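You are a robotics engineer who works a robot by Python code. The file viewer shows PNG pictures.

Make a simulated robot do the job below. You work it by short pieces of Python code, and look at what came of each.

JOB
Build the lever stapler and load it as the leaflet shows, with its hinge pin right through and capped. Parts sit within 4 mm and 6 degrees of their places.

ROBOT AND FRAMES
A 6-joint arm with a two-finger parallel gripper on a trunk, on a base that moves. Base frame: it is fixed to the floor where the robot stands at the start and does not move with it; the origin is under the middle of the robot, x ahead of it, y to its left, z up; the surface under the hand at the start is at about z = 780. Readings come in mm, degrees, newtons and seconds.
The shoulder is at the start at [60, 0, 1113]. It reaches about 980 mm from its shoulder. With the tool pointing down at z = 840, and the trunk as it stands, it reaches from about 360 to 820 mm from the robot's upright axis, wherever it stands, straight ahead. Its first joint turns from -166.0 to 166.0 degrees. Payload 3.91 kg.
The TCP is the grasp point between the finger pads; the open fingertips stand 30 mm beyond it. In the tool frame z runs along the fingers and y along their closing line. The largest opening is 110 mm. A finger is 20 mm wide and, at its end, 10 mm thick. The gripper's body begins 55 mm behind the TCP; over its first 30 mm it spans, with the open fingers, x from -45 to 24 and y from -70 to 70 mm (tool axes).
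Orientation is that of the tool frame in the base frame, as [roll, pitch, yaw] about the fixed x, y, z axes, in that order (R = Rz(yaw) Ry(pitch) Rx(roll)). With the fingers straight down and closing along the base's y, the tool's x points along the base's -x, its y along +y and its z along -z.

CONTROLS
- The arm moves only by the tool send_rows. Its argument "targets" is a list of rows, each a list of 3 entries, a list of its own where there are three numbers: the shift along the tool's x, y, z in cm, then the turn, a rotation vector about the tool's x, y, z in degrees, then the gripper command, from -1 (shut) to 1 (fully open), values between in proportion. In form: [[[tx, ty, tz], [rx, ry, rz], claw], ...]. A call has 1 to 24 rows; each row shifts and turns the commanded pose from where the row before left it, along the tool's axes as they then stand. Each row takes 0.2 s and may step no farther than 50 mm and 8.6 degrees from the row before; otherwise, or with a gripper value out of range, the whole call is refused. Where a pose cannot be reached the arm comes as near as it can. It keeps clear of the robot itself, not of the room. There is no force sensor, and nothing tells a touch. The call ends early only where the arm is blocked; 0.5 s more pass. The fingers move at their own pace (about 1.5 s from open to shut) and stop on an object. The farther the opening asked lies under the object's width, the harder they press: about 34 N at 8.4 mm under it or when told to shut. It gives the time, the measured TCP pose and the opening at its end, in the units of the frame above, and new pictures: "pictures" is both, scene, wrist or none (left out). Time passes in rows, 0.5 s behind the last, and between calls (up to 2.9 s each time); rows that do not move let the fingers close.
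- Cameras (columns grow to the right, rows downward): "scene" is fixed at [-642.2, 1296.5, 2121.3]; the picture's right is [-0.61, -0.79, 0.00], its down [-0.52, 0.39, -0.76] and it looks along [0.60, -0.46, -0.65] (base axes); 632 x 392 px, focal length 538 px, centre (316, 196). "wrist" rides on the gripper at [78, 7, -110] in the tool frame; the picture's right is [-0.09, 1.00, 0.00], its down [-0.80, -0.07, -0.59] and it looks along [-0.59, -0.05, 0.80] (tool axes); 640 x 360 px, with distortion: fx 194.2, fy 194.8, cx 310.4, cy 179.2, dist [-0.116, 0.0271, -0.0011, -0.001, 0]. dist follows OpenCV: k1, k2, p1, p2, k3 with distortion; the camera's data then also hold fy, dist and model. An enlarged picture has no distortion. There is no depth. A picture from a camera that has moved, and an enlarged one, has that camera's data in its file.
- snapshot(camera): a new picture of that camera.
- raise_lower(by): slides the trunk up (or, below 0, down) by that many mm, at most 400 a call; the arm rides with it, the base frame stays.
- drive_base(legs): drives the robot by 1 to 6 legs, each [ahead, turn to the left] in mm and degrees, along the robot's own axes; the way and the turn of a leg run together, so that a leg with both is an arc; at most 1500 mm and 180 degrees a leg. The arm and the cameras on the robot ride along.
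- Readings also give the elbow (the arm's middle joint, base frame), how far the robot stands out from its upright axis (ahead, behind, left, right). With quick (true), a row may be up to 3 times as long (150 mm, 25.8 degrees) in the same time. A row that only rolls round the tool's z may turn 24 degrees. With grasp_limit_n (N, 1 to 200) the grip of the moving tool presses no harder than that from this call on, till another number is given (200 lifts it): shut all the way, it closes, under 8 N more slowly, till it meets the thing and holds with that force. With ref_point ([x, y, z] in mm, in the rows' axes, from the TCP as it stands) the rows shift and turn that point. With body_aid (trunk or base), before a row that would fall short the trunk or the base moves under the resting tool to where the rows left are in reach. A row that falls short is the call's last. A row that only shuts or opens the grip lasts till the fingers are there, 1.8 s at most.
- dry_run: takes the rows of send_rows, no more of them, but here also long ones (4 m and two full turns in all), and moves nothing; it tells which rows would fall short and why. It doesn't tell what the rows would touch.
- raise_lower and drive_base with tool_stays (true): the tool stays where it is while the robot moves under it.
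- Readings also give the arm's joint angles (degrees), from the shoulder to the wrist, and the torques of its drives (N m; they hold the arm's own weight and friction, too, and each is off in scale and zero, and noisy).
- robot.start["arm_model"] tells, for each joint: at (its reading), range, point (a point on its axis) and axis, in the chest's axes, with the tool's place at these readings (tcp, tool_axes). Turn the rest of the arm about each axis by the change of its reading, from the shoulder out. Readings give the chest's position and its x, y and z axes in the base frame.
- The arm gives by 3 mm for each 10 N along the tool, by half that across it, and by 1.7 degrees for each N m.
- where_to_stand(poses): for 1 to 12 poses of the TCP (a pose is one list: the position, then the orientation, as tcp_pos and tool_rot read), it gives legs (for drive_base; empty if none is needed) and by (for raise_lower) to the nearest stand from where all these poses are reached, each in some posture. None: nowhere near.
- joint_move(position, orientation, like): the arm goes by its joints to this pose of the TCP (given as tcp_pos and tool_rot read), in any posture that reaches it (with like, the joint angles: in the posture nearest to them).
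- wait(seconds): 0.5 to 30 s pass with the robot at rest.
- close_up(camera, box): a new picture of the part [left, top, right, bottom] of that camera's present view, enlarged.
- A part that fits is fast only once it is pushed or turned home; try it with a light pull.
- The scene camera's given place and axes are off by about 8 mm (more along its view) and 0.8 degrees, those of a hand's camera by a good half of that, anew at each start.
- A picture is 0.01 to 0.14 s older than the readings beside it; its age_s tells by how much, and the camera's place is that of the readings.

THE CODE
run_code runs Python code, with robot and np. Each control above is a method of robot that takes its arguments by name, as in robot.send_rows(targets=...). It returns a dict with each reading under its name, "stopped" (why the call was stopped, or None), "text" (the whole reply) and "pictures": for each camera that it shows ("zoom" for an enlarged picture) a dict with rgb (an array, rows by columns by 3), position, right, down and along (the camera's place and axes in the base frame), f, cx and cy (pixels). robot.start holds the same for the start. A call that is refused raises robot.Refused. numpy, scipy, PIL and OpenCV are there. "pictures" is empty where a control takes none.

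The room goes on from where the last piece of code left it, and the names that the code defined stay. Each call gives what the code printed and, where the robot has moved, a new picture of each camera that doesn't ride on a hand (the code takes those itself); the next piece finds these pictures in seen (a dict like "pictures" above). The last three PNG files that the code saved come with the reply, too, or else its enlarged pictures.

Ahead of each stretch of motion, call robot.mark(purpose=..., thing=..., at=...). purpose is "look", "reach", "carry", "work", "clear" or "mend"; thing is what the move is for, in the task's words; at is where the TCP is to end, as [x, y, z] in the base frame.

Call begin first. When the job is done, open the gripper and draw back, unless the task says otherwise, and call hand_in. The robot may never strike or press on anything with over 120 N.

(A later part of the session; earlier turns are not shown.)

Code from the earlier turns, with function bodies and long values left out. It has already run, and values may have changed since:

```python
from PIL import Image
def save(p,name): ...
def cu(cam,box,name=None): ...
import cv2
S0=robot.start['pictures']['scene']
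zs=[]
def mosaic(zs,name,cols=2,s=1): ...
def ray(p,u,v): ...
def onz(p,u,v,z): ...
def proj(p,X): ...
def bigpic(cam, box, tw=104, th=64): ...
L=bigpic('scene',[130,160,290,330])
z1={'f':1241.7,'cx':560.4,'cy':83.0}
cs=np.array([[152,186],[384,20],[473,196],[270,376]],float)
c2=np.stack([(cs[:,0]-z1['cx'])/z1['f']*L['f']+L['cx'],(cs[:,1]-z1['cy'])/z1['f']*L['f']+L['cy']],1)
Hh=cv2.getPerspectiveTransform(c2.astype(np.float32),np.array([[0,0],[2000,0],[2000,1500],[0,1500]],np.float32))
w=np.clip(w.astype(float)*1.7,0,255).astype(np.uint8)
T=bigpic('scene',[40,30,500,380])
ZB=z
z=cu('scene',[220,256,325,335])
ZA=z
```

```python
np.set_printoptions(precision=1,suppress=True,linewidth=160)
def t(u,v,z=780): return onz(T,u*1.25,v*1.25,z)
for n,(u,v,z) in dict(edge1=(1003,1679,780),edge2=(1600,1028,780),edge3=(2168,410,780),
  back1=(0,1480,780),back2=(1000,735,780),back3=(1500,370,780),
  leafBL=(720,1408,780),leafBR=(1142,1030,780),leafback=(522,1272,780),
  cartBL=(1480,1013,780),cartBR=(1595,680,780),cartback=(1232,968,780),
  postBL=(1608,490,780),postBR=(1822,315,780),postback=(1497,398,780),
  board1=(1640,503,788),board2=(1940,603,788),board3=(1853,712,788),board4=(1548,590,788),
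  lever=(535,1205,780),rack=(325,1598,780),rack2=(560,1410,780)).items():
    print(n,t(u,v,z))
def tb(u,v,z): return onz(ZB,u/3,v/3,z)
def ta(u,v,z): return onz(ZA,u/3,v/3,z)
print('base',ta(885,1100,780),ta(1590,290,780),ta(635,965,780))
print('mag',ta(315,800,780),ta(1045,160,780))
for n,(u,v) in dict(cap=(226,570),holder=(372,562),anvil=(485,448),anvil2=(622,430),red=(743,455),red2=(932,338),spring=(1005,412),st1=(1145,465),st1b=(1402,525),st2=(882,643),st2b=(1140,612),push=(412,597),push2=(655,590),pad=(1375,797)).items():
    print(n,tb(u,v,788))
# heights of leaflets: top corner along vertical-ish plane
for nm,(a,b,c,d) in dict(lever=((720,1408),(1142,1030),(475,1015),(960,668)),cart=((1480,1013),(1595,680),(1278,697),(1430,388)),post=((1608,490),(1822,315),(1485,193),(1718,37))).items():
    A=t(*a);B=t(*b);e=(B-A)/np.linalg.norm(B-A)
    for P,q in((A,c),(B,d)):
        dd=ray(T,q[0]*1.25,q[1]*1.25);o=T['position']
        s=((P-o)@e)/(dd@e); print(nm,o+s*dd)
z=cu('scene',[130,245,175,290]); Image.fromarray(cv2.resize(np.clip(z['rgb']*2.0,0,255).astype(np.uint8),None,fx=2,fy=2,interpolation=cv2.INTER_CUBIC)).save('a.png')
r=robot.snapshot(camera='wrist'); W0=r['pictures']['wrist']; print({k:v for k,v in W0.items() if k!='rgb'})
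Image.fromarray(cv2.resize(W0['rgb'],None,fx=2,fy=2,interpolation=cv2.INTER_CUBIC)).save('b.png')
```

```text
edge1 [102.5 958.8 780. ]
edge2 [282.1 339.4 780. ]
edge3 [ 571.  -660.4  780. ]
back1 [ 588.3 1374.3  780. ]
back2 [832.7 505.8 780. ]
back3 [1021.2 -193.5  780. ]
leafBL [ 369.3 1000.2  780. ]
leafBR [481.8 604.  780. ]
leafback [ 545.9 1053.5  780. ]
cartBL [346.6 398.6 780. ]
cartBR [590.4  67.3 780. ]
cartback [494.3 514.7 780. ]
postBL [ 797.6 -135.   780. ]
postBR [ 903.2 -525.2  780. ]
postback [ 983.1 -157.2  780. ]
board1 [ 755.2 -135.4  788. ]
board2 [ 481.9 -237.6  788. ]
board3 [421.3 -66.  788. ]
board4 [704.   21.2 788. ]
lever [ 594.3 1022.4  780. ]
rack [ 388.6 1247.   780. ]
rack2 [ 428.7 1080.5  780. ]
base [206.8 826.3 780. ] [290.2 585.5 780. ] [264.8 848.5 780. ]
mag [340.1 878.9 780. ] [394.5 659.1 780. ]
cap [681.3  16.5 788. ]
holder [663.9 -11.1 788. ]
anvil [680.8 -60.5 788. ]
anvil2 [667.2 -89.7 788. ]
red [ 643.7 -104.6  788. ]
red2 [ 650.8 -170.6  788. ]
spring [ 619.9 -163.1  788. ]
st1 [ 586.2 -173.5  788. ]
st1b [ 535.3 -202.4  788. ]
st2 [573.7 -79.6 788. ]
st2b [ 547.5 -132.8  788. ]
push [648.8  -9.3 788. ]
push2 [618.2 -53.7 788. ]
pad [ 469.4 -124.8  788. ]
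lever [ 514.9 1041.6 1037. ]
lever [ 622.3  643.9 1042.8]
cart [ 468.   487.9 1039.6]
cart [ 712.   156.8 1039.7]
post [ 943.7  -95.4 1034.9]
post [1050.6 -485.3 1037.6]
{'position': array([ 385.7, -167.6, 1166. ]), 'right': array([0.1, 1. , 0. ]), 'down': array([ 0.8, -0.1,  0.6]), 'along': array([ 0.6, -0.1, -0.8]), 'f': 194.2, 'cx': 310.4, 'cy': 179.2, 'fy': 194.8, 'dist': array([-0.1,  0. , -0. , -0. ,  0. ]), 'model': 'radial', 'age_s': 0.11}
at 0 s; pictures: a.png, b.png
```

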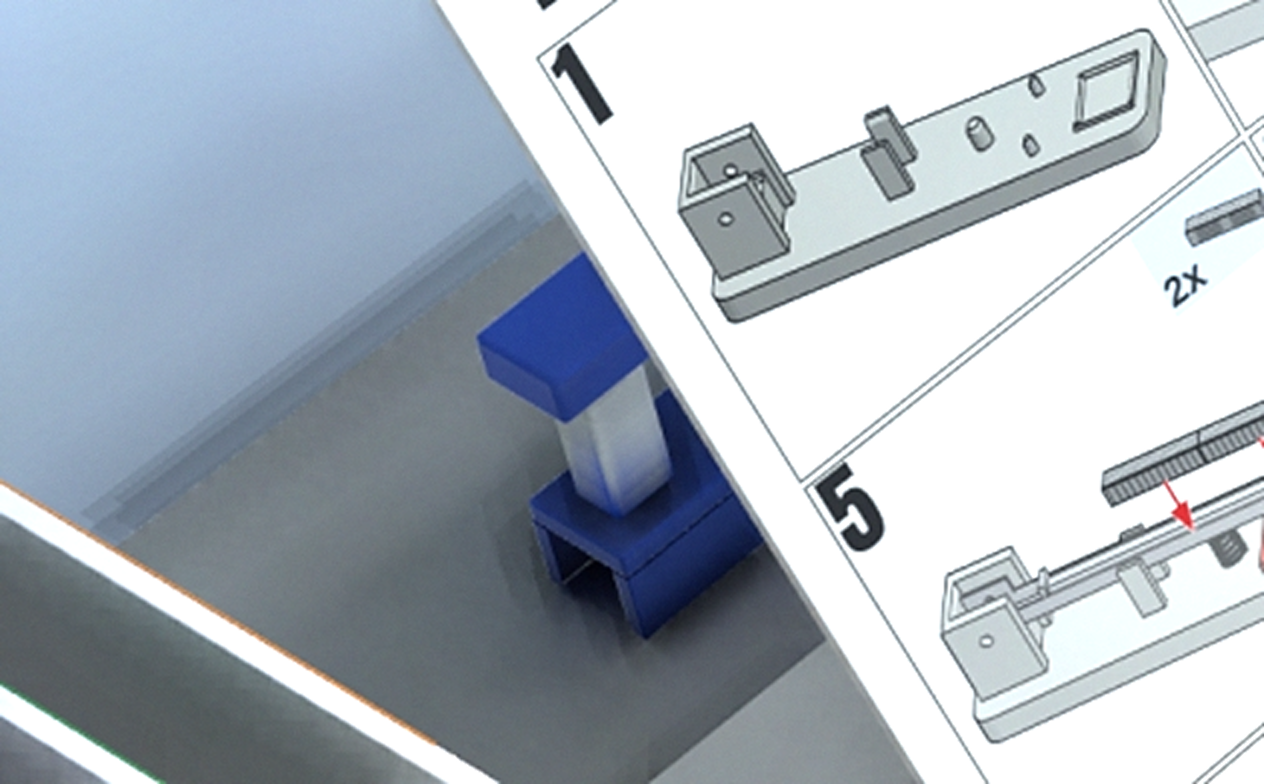

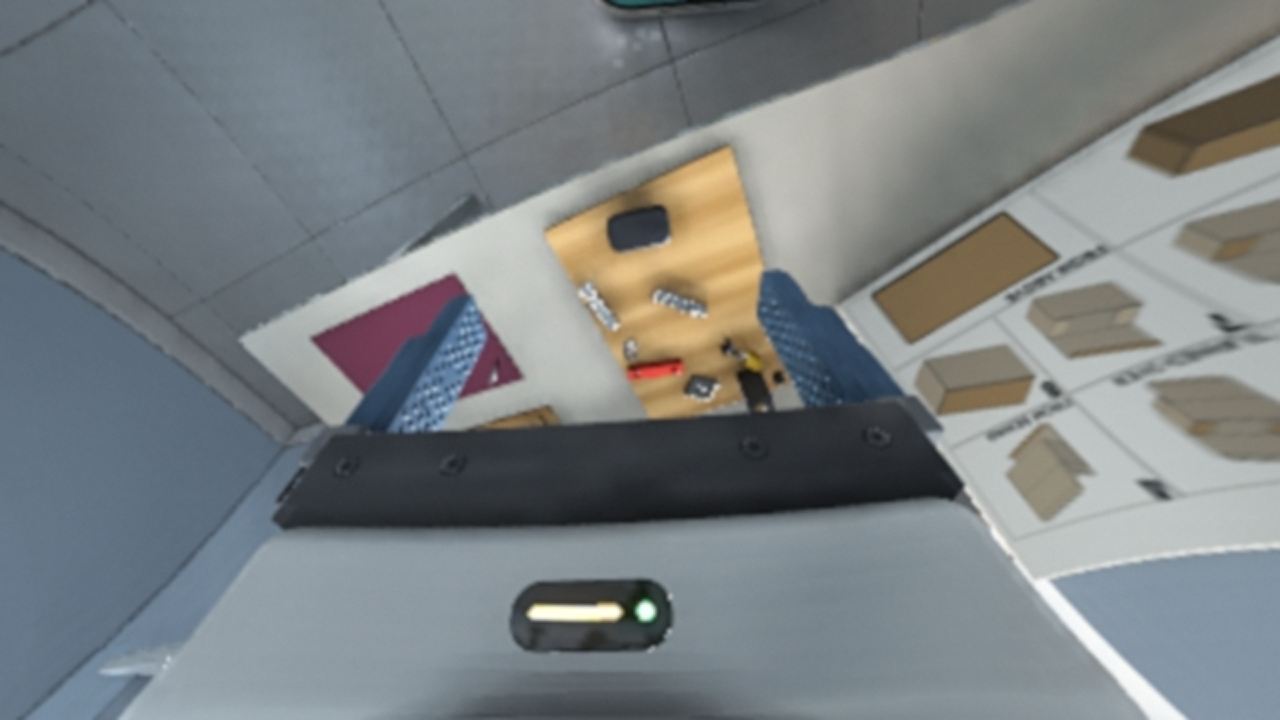

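```python
import time
np.set_printoptions(precision=4,suppress=True,linewidth=160)
print({k:v for k,v in W0.items() if k!='rgb'})
r=robot.close_up(camera='wrist',box=[255,100,415,215]); print(r['text']); print(r.keys())
z=r['pictures']['zoom']; print({k:v for k,v in z.items() if k!='rgb'},z['rgb'].shape)
def show(z,name='a.png',s=2,g=1.0):
    im=z['rgb'] if isinstance(z,dict) else z
    if g!=1: im=(255*(im/255.)**(1/g)).astype(np.uint8)
    Image.fromarray(cv2.resize(im,None,fx=s,fy=s,interpolation=cv2.INTER_CUBIC)).save(name)
show(z)
z=cu('wrist',[295,150,401,210]); print({k:v for k,v in z.items() if k!='rgb'}); show(z,'b.png')
z=cu('scene',[400,0,632,392]); show(z,'c.png')
print(robot.start['tcp_pos'],robot.start['tool_rot'])
print([m for m in dir(robot) if not m.startswith('_')])
```

```text
{'position': array([ 385.7, -167.6, 1166. ]), 'right': array([0.0892, 0.996 , 0.0002]), 'down': array([ 0.801 , -0.0719,  0.5943]), 'along': array([ 0.592 , -0.0528, -0.8043]), 'f': 194.2, 'cx': 310.4, 'cy': 179.2, 'fy': 194.8, 'dist': array([-0.116 ,  0.0271, -0.0011, -0.001 ,  0.    ]), 'model': 'radial', 'age_s': 0.11}
2.98 times; it has an f, cx and cy of its own
dict_keys(['stopped', 'text', '2.98 times; it has an f, cx and cy of its own', 'pictures'])
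{'position': array([ 385.7, -167.6, 1166. ]), 'right': array([0.0892, 0.996 , 0.0002]), 'down': array([ 0.801 , -0.0719,  0.5943]), 'along': array([ 0.592 , -0.0528, -0.8043]), 'f': 578.5, 'cx': 240.4, 'cy': 247.6, 'age_s': 0.11} (358, 640, 3)
{'position': array([ 385.7, -167.6, 1166. ]), 'right': array([0.0892, 0.996 , 0.0002]), 'down': array([ 0.801 , -0.0719,  0.5943]), 'along': array([ 0.592 , -0.0528, -0.8043]), 'f': 1128.5, 'cx': 93.1, 'cy': 173.7, 'age_s': 0.11}
[461.9, -173.4, 1055.5] [180.0, 0.0, -180.0]
['Refused', 'start']
at 0 s; pictures: a.png, b.png, c.png
```

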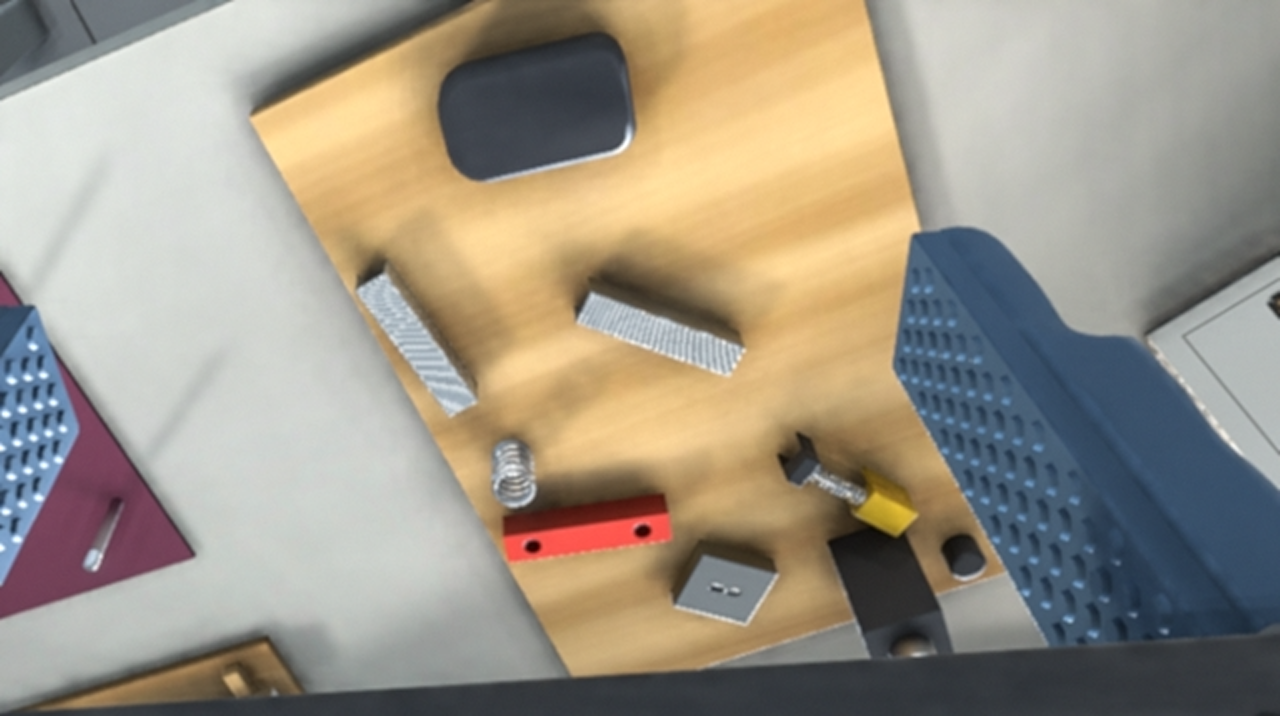

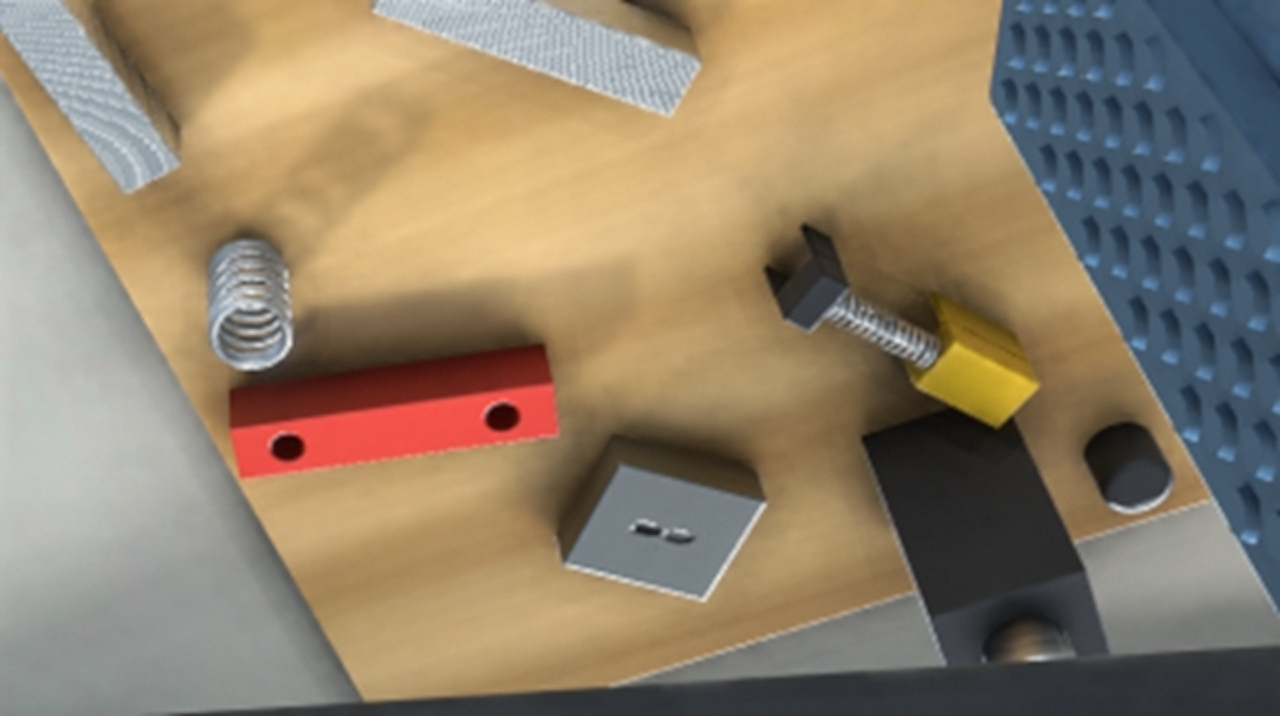

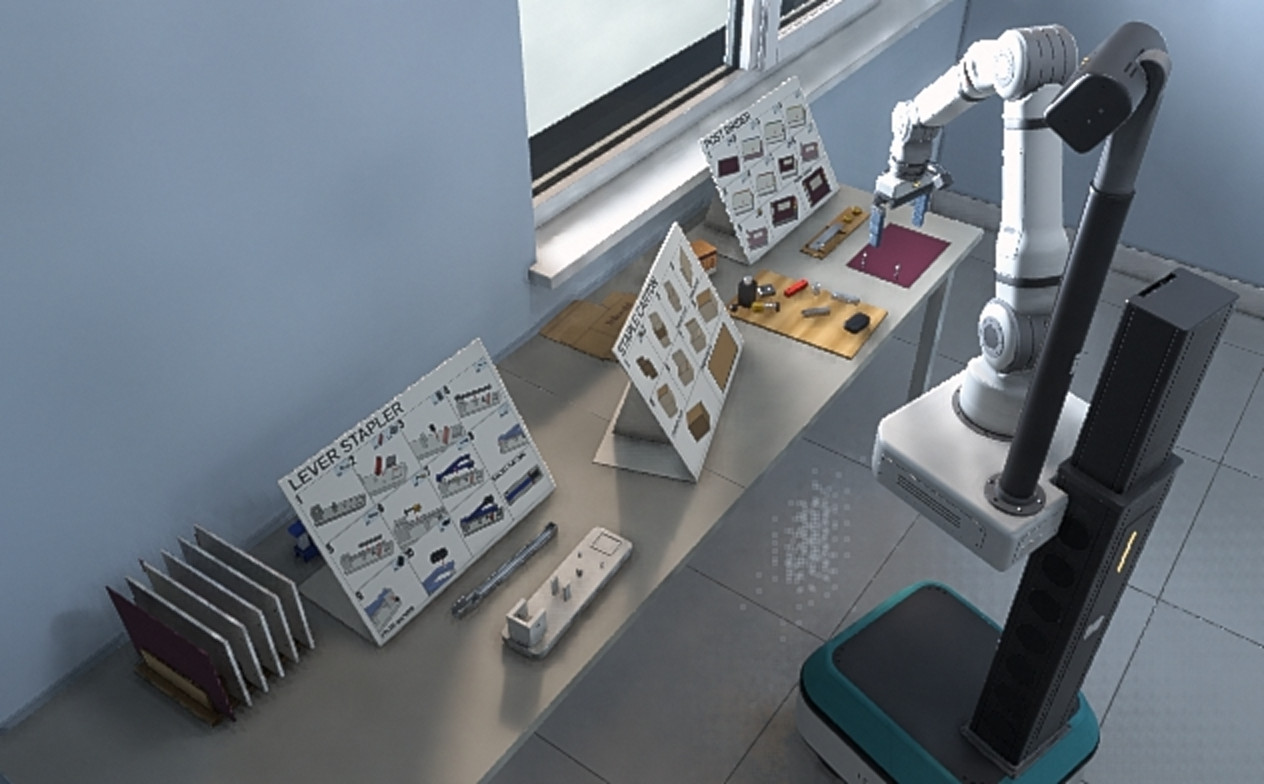

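```python
from scipy.spatial.transform import Rotation as Rot, Slerp
from scipy.optimize import least_squares
import pickle
def RM(rpy): return Rot.from_euler('xyz',rpy,degrees=True).as_matrix()
K0=np.array([[194.2,0,310.4],[0,194.8,179.2],[0,0,1]]);D0=np.array([-0.116,0.0271,-0.0011,-0.001,0])
FB=1160.
def wbig(xr=(-0.62,0.62),yr=(-0.80,0.22)):
    """stitched undistorted wrist picture"""
    W=int((xr[1]-xr[0])*FB);H=int((yr[1]-yr[0])*FB)
    cx=-xr[0]*FB;cy=-yr[0]*FB
    acc=np.zeros((H,W,3),np.float32);wt=np.zeros((H,W),np.float32)
    nx=int(np.ceil((xr[1]-xr[0])/0.47));ny=int(np.ceil((yr[1]-yr[0])/0.26))
    for j in range(ny):
        for i in range(nx):
            x=xr[0]+(i+.5)*(xr[1]-xr[0])/nx;y=yr[0]+(j+.5)*(yr[1]-yr[0])/ny
            uv=cv2.projectPoints(np.array([[x,y,1.]]),np.zeros(3),np.zeros(3),K0,D0)[0].ravel()
            l=int(np.clip(uv[0]-48,0,640-96));t_=int(np.clip(uv[1]-27,0,360-54))
            z=cu('wrist',[l,t_,l+96,t_+54])
            k=FB/z['f']
            M=np.array([[k,0,cx-k*z['cx']+(k-1)*0.5*0],[0,k,cy-k*z['cy']]])
            h,w_=z['rgb'].shape[:2]
            m=np.minimum.outer(np.minimum(np.arange(h),np.arange(h)[::-1]),np.minimum(np.arange(w_),np.arange(w_)[::-1])).astype(np.float32).clip(0,15)
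            mm=cv2.warpAffine(m,M,(W,H))
            acc+=cv2.warpAffine(z['rgb'],M,(W,H),flags=cv2.INTER_CUBIC,borderMode=cv2.BORDER_REPLICATE)*mm[...,None];wt+=mm
    out=(acc/np.maximum(wt,1e-6)[...,None]).clip(0,255).astype(np.uint8)
    p={k:z[k] for k in('position','right','down','along')};p.update(rgb=out,f=FB,cx=cx,cy=cy)
    return p
last=robot.start
V={}
def look(name,**kw):
    p=wbig(**kw); p['tcp']=np.array(last['tcp_pos']);p['rot']=np.array(last['tool_rot']);p['w']=last['gripper_width'];p['q']=last['joint angles']
    V[name]=p; pickle.dump(p,open(f'v_{name}.pk','wb')); return p
t0=time.time()
p=look('s0',xr=(-0.7,0.8),yr=(-0.6,0.25)); print(time.time()-t0,p['rgb'].shape)
show(p,'a.png',1,1.3)
```

```text
10.975240468978882 (986, 1740, 3)
at 0 s; pictures: a.png
```

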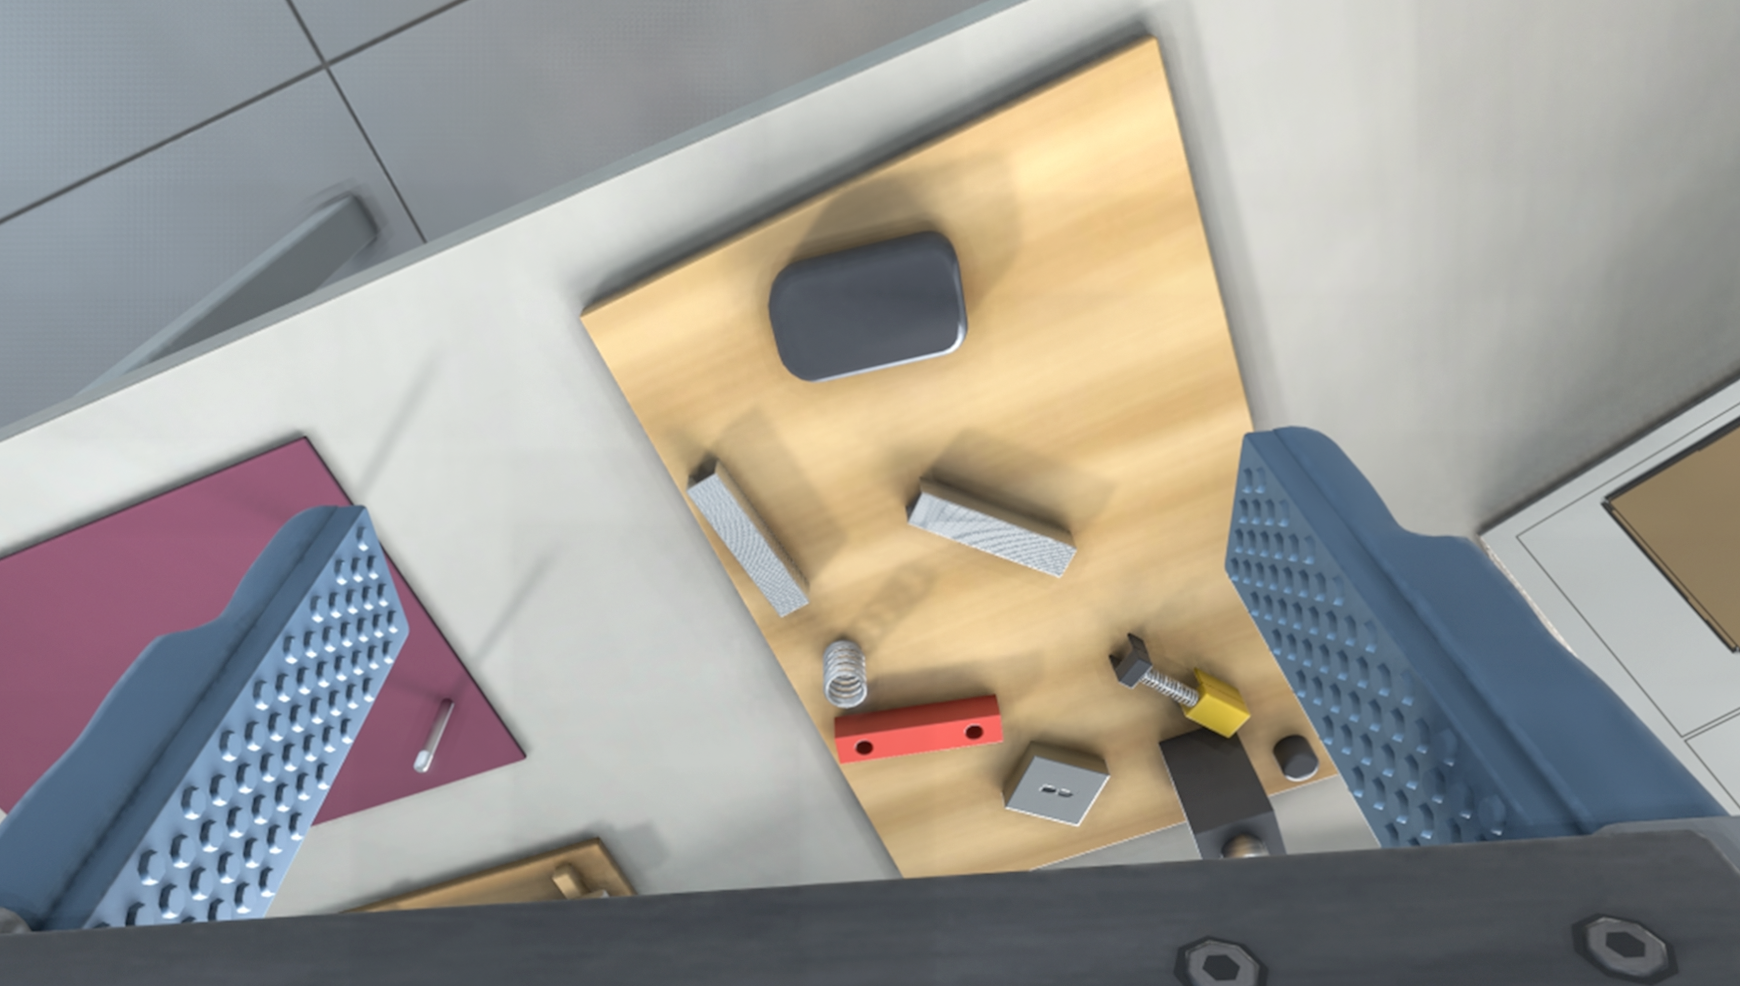

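```python
def crops(p,pts,name='a.png',h=24,s=6,cols=5,g=1.3,marks=None):
    """crop round each point; cross at the point, ticks each 5 px"""
    ims=[]
    for i,(u,v) in enumerate(pts):
        M=np.array([[s,0,(h-u)*s],[0,s,(h-v)*s]],float)
        im=cv2.warpAffine(p['rgb'],M,(2*h*s,2*h*s),flags=cv2.INTER_CUBIC).astype(float)
        lo,hi=np.percentile(im,0.5),np.percentile(im,99.5)
        im=(255*np.clip((im-lo)/max(hi-lo,30),0,1)**(1/g)).astype(np.uint8).copy()
        c=h*s
        for k in range(-(h//5)*5,h+1,5):
            if k==0: continue
            cv2.circle(im,(c+k*s,c),1,(0,255,0),-1);cv2.circle(im,(c,c+k*s),1,(0,255,0),-1)
        cv2.circle(im,(c,c),2,(255,0,255),-1)
        cv2.putText(im,f'{i}:{u:.0f},{v:.0f}',(3,14),0,0.45,(255,255,0),1)
        im[-1]=0;im[:,-1]=0
        ims.append(im)
    mosaic(ims,name,min(cols,len(ims)))
p=V['s0']
Rt0=RM(p['rot'])
Rc0=np.stack([p['right'],p['down'],p['along']],1)
RCN=Rt0.T@Rc0; print(RCN)
def tproj(X,tc=np.array([78,7,-110.]),Rc=RCN,p=p):
    Y=(np.atleast_2d(X)-tc)@Rc
    return np.stack([p['cx']+p['f']*Y[:,0]/Y[:,2],p['cy']+p['f']*Y[:,1]/Y[:,2]],1)
F=np.array([[10,-55,30],[-10,-55,30],[10,55,30],[-10,55,30]],float)
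print(tproj(F))
crops(p,[(364,506),(409,630),(1245,434),(1226,567),(100,905),(272,905),(1490,830),(1375,835)],cols=4)
```

```text
[[-0.0892 -0.801  -0.592 ]
 [ 0.996  -0.0719 -0.0528]
 [-0.0002 -0.5943  0.8043]]
[[ 398.0626  515.6368]
 [ 439.5605  638.9833]
 [1227.5096  447.6369]
 [1209.9335  580.366 ]]
at 0 s; pictures: a.png
```

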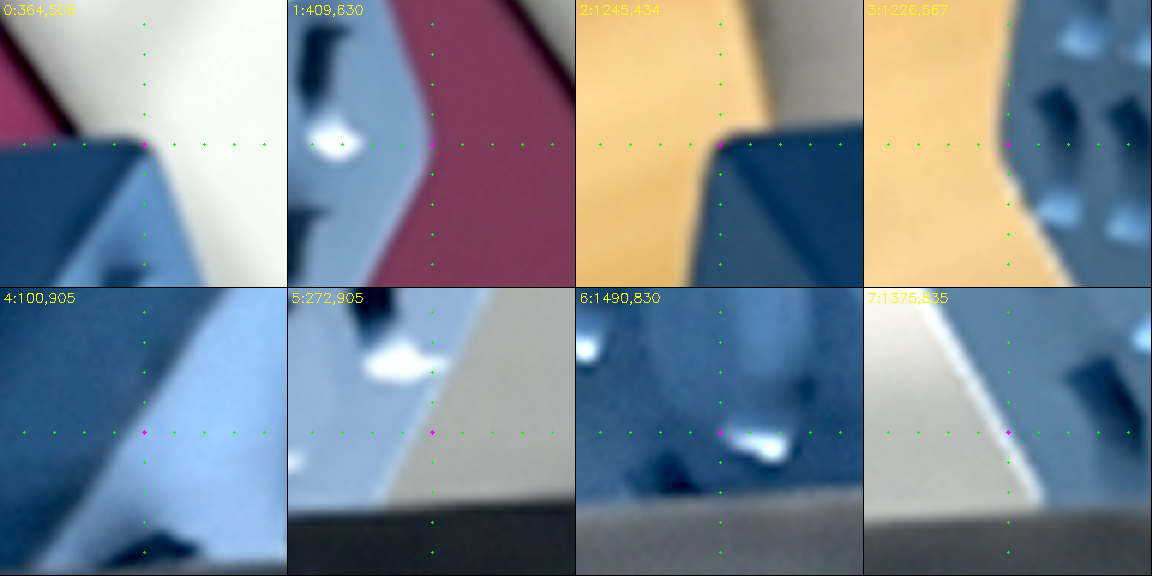

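```python
np.set_printoptions(precision=1,suppress=True,linewidth=160)
def tri(obs):
    A=np.zeros((3,3));b=np.zeros(3)
    for p,u,v in obs:
        d=ray(p,u,v);M=np.eye(3)-np.outer(d,d);A+=M;b+=M@p['position']
    X=np.linalg.solve(A,b)
    e=[np.linalg.norm(np.cross(X-p['position'],ray(p,u,v))) for p,u,v in obs]
    return X,np.array(e)
p=V['s0']
PT0={'b1':((1689,580),(582,317)),'b2':((1340,1020),(1157,39)),
 'rh1':((881,302),(864,747)),'rh2':((756,377),(974,732)),
 'a1':((582,323),(1005,807)),'a2':((623,395),(1033,755)),'a3':((484,417),(1109,775)),'a4':((446,343),(1078,825)),
 'spr':((1012,334),(846,690)),
 's1a':((1421,456),(688,488)),'s1b':((1165,393),(783,616)),
 's2a':((1127,538),(908,523)),'s2b':((867,570),(1062,576)),
 'cap':((227,531),(1298,764)),'pad':((1395,660),(870,315)),
 'post':((1786,133),None),'cov':((1281,148),(526,757))}
for k,(a,b) in PT0.items():
    if b is None: continue
    print(k,*tri([(ZB,a[0]/3,a[1]/3),(p,*b)]))
```

```text
b1 [ 505.9 -260.8  766.4] [5.4 5.4]
b2 [436.4 -73.7 776. ] [6.3 6.3]
rh1 [ 678.7 -174.1  790.3] [9.2 9.2]
rh2 [ 673.4 -129.3  791.7] [9.5 9.5]
a1 [ 715.8 -115.8  790.1] [10.1 10.1]
a2 [ 690.2 -104.5  788.3] [9.6 9.6]
a3 [702.2 -72.8 789.7] [10. 10.]
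a4 [727.5 -84.6 791.5] [10.2 10.2]
spr [ 643.8 -179.6  797.8] [9.1 9.1]
s1a [ 563.4 -231.2  783. ] [6.6 6.6]
s1b [ 616.1 -202.   786.1] [8.6 8.6]
s2a [ 580.1 -153.   787.3] [8.4 8.4]
s2b [604.9 -96.9 790.2] [8.9 8.9]
cap [702.3   4.2 791.4] [9.6 9.6]
pad [ 505.9 -162.1  789.6] [5.5 5.5]
cov [ 694.3 -325.1  762.1] [9. 9.]
at 0 s; pictures: none, as the robot has not moved
```

```python
def Rz(a): return Rot.from_euler('z',a,degrees=True).as_matrix()
def Ry(a): return Rot.from_euler('y',a,degrees=True).as_matrix()
def Rx(a): return Rot.from_euler('x',a,degrees=True).as_matrix()
RD=np.diag([-1.,1,-1])
def TR(psi,tilt=0,side=0):
    """psi: heading of -x_tool; tilt>0: fingers lean toward the heading (away from camera side)"""
    return Rz(psi)@Ry(-tilt)@Rx(side)@RD
def G(w): return float(np.clip(w/55.-1,-1,1))
CMD={'p':np.array(robot.start['tcp_pos'],float),'R':RM(robot.start['tool_rot']),'w':110.}
LOG=[]
def rep(r):
    global last
    last=r; LOG.append((dict(CMD),{k:v for k,v in r.items() if k!='pictures'}))
    e=Rot.from_matrix(RM(r['tool_rot'])@CMD['R'].T).as_rotvec(degrees=True)
    print('t',r['t'],'tcp',r['tcp_pos'],'d',np.array(r['tcp_pos'])-CMD['p'],'rot',r['tool_rot'],'drot',e,'w',r['gripper_width'],'stop',r['stopped'])
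    print('   q',r['joint angles'],'tq',r['joint torques'],'chest',r['chest position'])
def plan(wps,vmax=45.,wmax=8.2,blend=25.,acc=14.,start=None):
    """wps: list of (p,R,w); smooth path through them -> list of poses"""
    st=start or CMD
    P=[st['p']]+[np.array(w[0],float) for w in wps];Rs=[st['R']];Ws=[st['w']]
    for w in wps:
        Rs.append(Rs[-1] if w[1] is None else w[1]);Ws.append(Ws[-1] if w[2] is None else w[2])
    S=[0]
    for i in range(1,len(P)):
        a=np.degrees(Rot.from_matrix(Rs[i-1].T@Rs[i]).magnitude())
        S.append(S[-1]+max(np.linalg.norm(P[i]-P[i-1]),a/wmax*vmax,1e-3))
    S=np.array(S);P=np.array(P);sl=Slerp(S,Rot.from_matrix(Rs));Lt=S[-1]
    n=1
    while True:
        st_=np.minimum(vmax,acc*(np.minimum(np.arange(n),np.arange(n)[::-1])+1.))
        if st_.sum()>=Lt-1e-6: break
        n+=1
    ss=np.cumsum(st_)/st_.sum()*Lt
    out=[]
    for s in ss:
        s=min(s,Lt);b=min(blend,s,Lt-s)
        q=np.clip(s+np.linspace(-b,b,9),0,Lt)
        pp=np.array([np.interp(q,S,P[:,k]).mean() for k in range(3)])
        out.append((pp,sl(q).mean().as_matrix(),float(np.interp(s,S,Ws))))
    return out
def rows_of(poses,start=None):
    st=start or CMD
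    p,R=st['p'],st['R'];rows=[]
    for pp,RR,w in poses:
        rows.append([[float(x) for x in R.T@(pp-p)/10],[float(x) for x in Rot.from_matrix(R.T@RR).as_rotvec(degrees=True)],G(w)])
        p,R=pp,RR
    return rows
def run(poses,**kw):
    n=int(np.ceil(len(poses)/24));k=int(np.ceil(len(poses)/n))
    for i in range(0,len(poses),k):
        ch=poses[i:i+k]
        r=robot.send_rows(targets=rows_of(ch),**kw)
        CMD.update(p=ch[-1][0],R=ch[-1][1],w=ch[-1][2]);rep(r)
        if r['stopped'] or np.linalg.norm(np.array(r['tcp_pos'])-CMD['p'])>12:
            print(r['text']);raise RuntimeError('stopped')
    return r
def go(wps,hold=0,lim=None,**kw):
    poses=plan(wps,**kw);poses+= [poses[-1]]*hold
    return run(poses,**({} if lim is None else {'grasp_limit_n':lim}))
def dry(wps,**kw):
    poses=plan(wps,**kw)
    idx=np.unique(np.linspace(0,len(poses)-1,min(24,len(poses))).round().astype(int))
    r=robot.dry_run(targets=rows_of([poses[i] for i in idx]));print(len(poses),r['text'])
def grip(w,lim=None):
    return run([(CMD['p'],CMD['R'],w)],**({} if lim is None else {'grasp_limit_n':lim}))
def mark(purpose,thing,at): robot.mark(purpose=purpose,thing=thing,at=[float(x) for x in at])
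h1=onz(p,864,747,802);h2=onz(p,974,732,802);print(h1,h2,(h1+h2)/2,np.degrees(np.arctan2(*(h2-h1)[[1,0]])))
redc=(h1+h2)/2
wp=[([575,-152,960],TR(45),70)]
dry(wp+[([redc[0],redc[1],880],TR(96),34)])
mark('reach','red bar',[redc[0],redc[1],821])
go(wp,hold=1)
p=look('s1',xr=(-0.8,0.9),yr=(-0.7,0.25));show(p,'a.png',1,1.3)
print(p['position']-p['tcp'], RM(p['rot']).T@(p['position']-p['tcp']), CMD['R'].T@(p['position']-CMD['p']))
```

```text
[ 681.  -172.9  802. ] [ 677.2 -128.7  802. ] [ 679.1 -150.8  802. ] 94.85897072689563
14 every row is in reach
t 2.5 tcp [575.5, -150.4, 959.9] d [ 0.5  1.6 -0.1] rot [-179.8, -0.3, -134.9] drot [-0.4  0.1  0.1] w 69.8 stop None
   q [16.3, 35.6, 0.0, 102.8, -0.4, 41.7, -61.0] tq [1.02, -18.3, -1.21, -6.21, 0.04, 0.01, -0.17] chest [-0.1, 0.6, 1112.5]
[-58.4 -50.7 110.7] [  77.7    5.2 -110.3] [  75.7    6.2 -110.6]
at 2 s; pictures: scene, a.png
```

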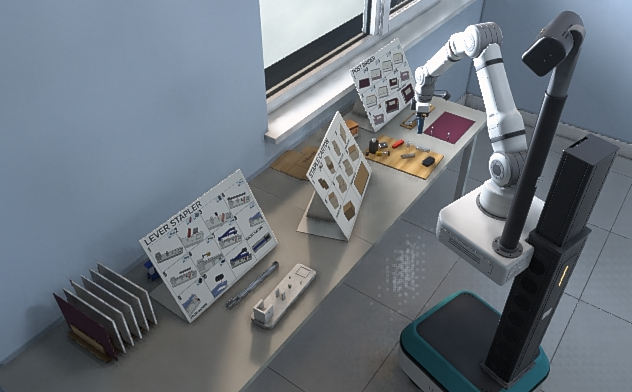

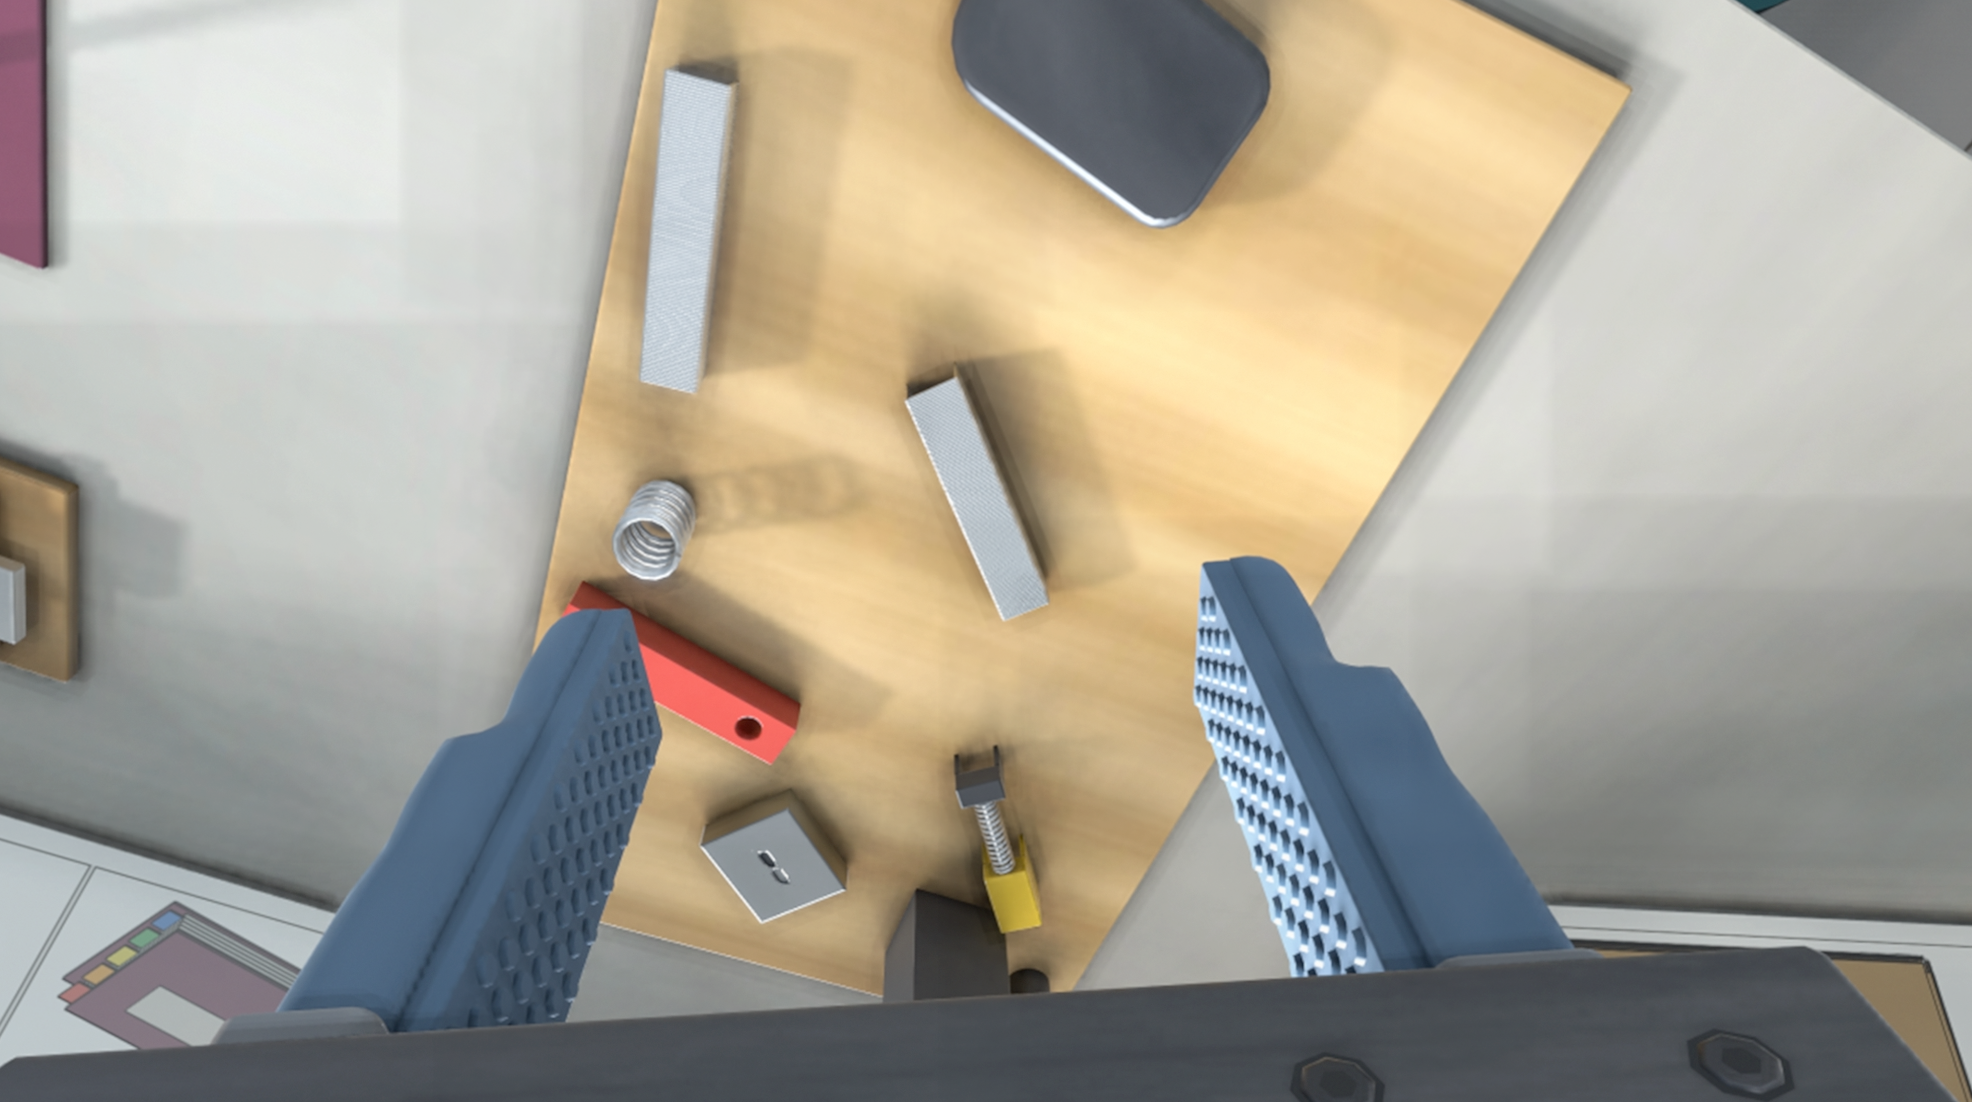

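```python
OBS={}
def add(view,d):
    for k,uv in d.items(): OBS.setdefault(k,{})[view]=uv
add('s0',{'b2':(1157,39),'rh2':(974,732),'a1':(1005,807),'a2':(1033,755),'a3':(1109,775),'a4':(1078,825),'spr':(846,690),
 's1a':(688,488),'s1b':(783,616),'s1c':(808,602),'s1d':(717,473),'s2a':(908,523),'s2b':(1062,576),'s2c':(1076,549),'s2d':(922,492),'cov':(526,757),
 'r3':(1002,740),'y1':(1230,737),'y2':(1250,715)})
add('s1',{'b2':(1631,91),'rh2':(748,727),'a1':(701,846),'a2':(788,810),'a3':(846,889),'a4':(762,922),'spr':(648,548),
 's1a':(666,70),'s1b':(641,381),'s1c':(696,393),'s1d':(733,85),'s2a':(906,402),'s2b':(1004,620),'s2c':(1047,604),'s2d':(956,378),'cov':(43,267),
 'r3':(772,764),'y1':(1003,933),'y2':(1041,926)})
for k,o in OBS.items(): print(k,*tri([(V[v],*uv) for v,uv in o.items()]))
for v in V.values():
    Rc=np.stack([v['right'],v['down'],v['along']],1)
    print(Rot.from_matrix(Rc@RCN.T@RM(v['rot']).T).as_rotvec(degrees=True))
```

```text
b2 [440.4 -73.4 784.4] [0.9 0.9]
rh2 [ 685.4 -127.8  791.4] [0.3 0.3]
a1 [ 732.1 -113.7  787.7] [0.4 0.4]
a2 [ 701.1 -102.6  791.2] [0.7 0.7]
a3 [714.  -70.7 792. ] [0.4 0.4]
a4 [744.4 -81.8 789.3] [0.5 0.5]
spr [ 653.1 -178.7  799.8] [0.6 0.6]
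s1a [ 566.3 -229.4  790.8] [1.5 1.5]
s1b [ 623.3 -201.   789.6] [1.1 1.1]
s1c [ 615.9 -190.1  793.1] [0.5 0.5]
s1d [ 558.8 -217.3  796.2] [1.2 1.2]
s2a [ 585.7 -151.2  793.3] [0.5 0.5]
s2b [613.6 -94.8 792.1] [0.5 0.5]
s2c [602.3 -90.  793. ] [0.1 0.1]
s2d [ 574.  -145.7  793.1] [0.4 0.4]
cov [ 695.5 -321.9  775.7] [1.6 1.6]
r3 [ 690.  -116.1  792.9] [0.2 0.2]
y1 [691.4 -25.3 799.4] [0.3 0.3]
y2 [681.2 -18.5 799.3] [0.6 0.6]
[ 0. -0.  0.]
[ 0.1 -0.1 -0. ]
at 2 s; pictures: none, as the robot has not moved
```

```python
go([([670,-150,890],TR(88),38),([686,-150,862],TR(95),32)],hold=1)
p=look('s2',xr=(-0.8,0.9),yr=(-0.8,0.25));show(p,'a.png',1,1.3)
print(p['position']-p['tcp'], RM(p['rot']).T@(p['position']-p['tcp']), CMD['R'].T@(p['position']-CMD['p']))
```

```text
t 5.1 tcp [687.2, -151.1, 860.3] d [ 1.2 -1.1 -1.7] rot [180.0, -0.3, -84.9] drot [-0.3 -0.   0.1] w 31.9 stop None
   q [13.5, 56.8, 0.0, 78.0, -0.3, 45.1, -108.4] tq [0.71, -24.46, -0.81, -6.49, -0.09, 0.0, -0.14] chest [-0.2, 0.6, 1112.5]
[  0.  -78.3 111.8] [  78.6    7.  -111.4] [  79.2    5.7 -110.1]
at 5 s; pictures: scene, a.png
```

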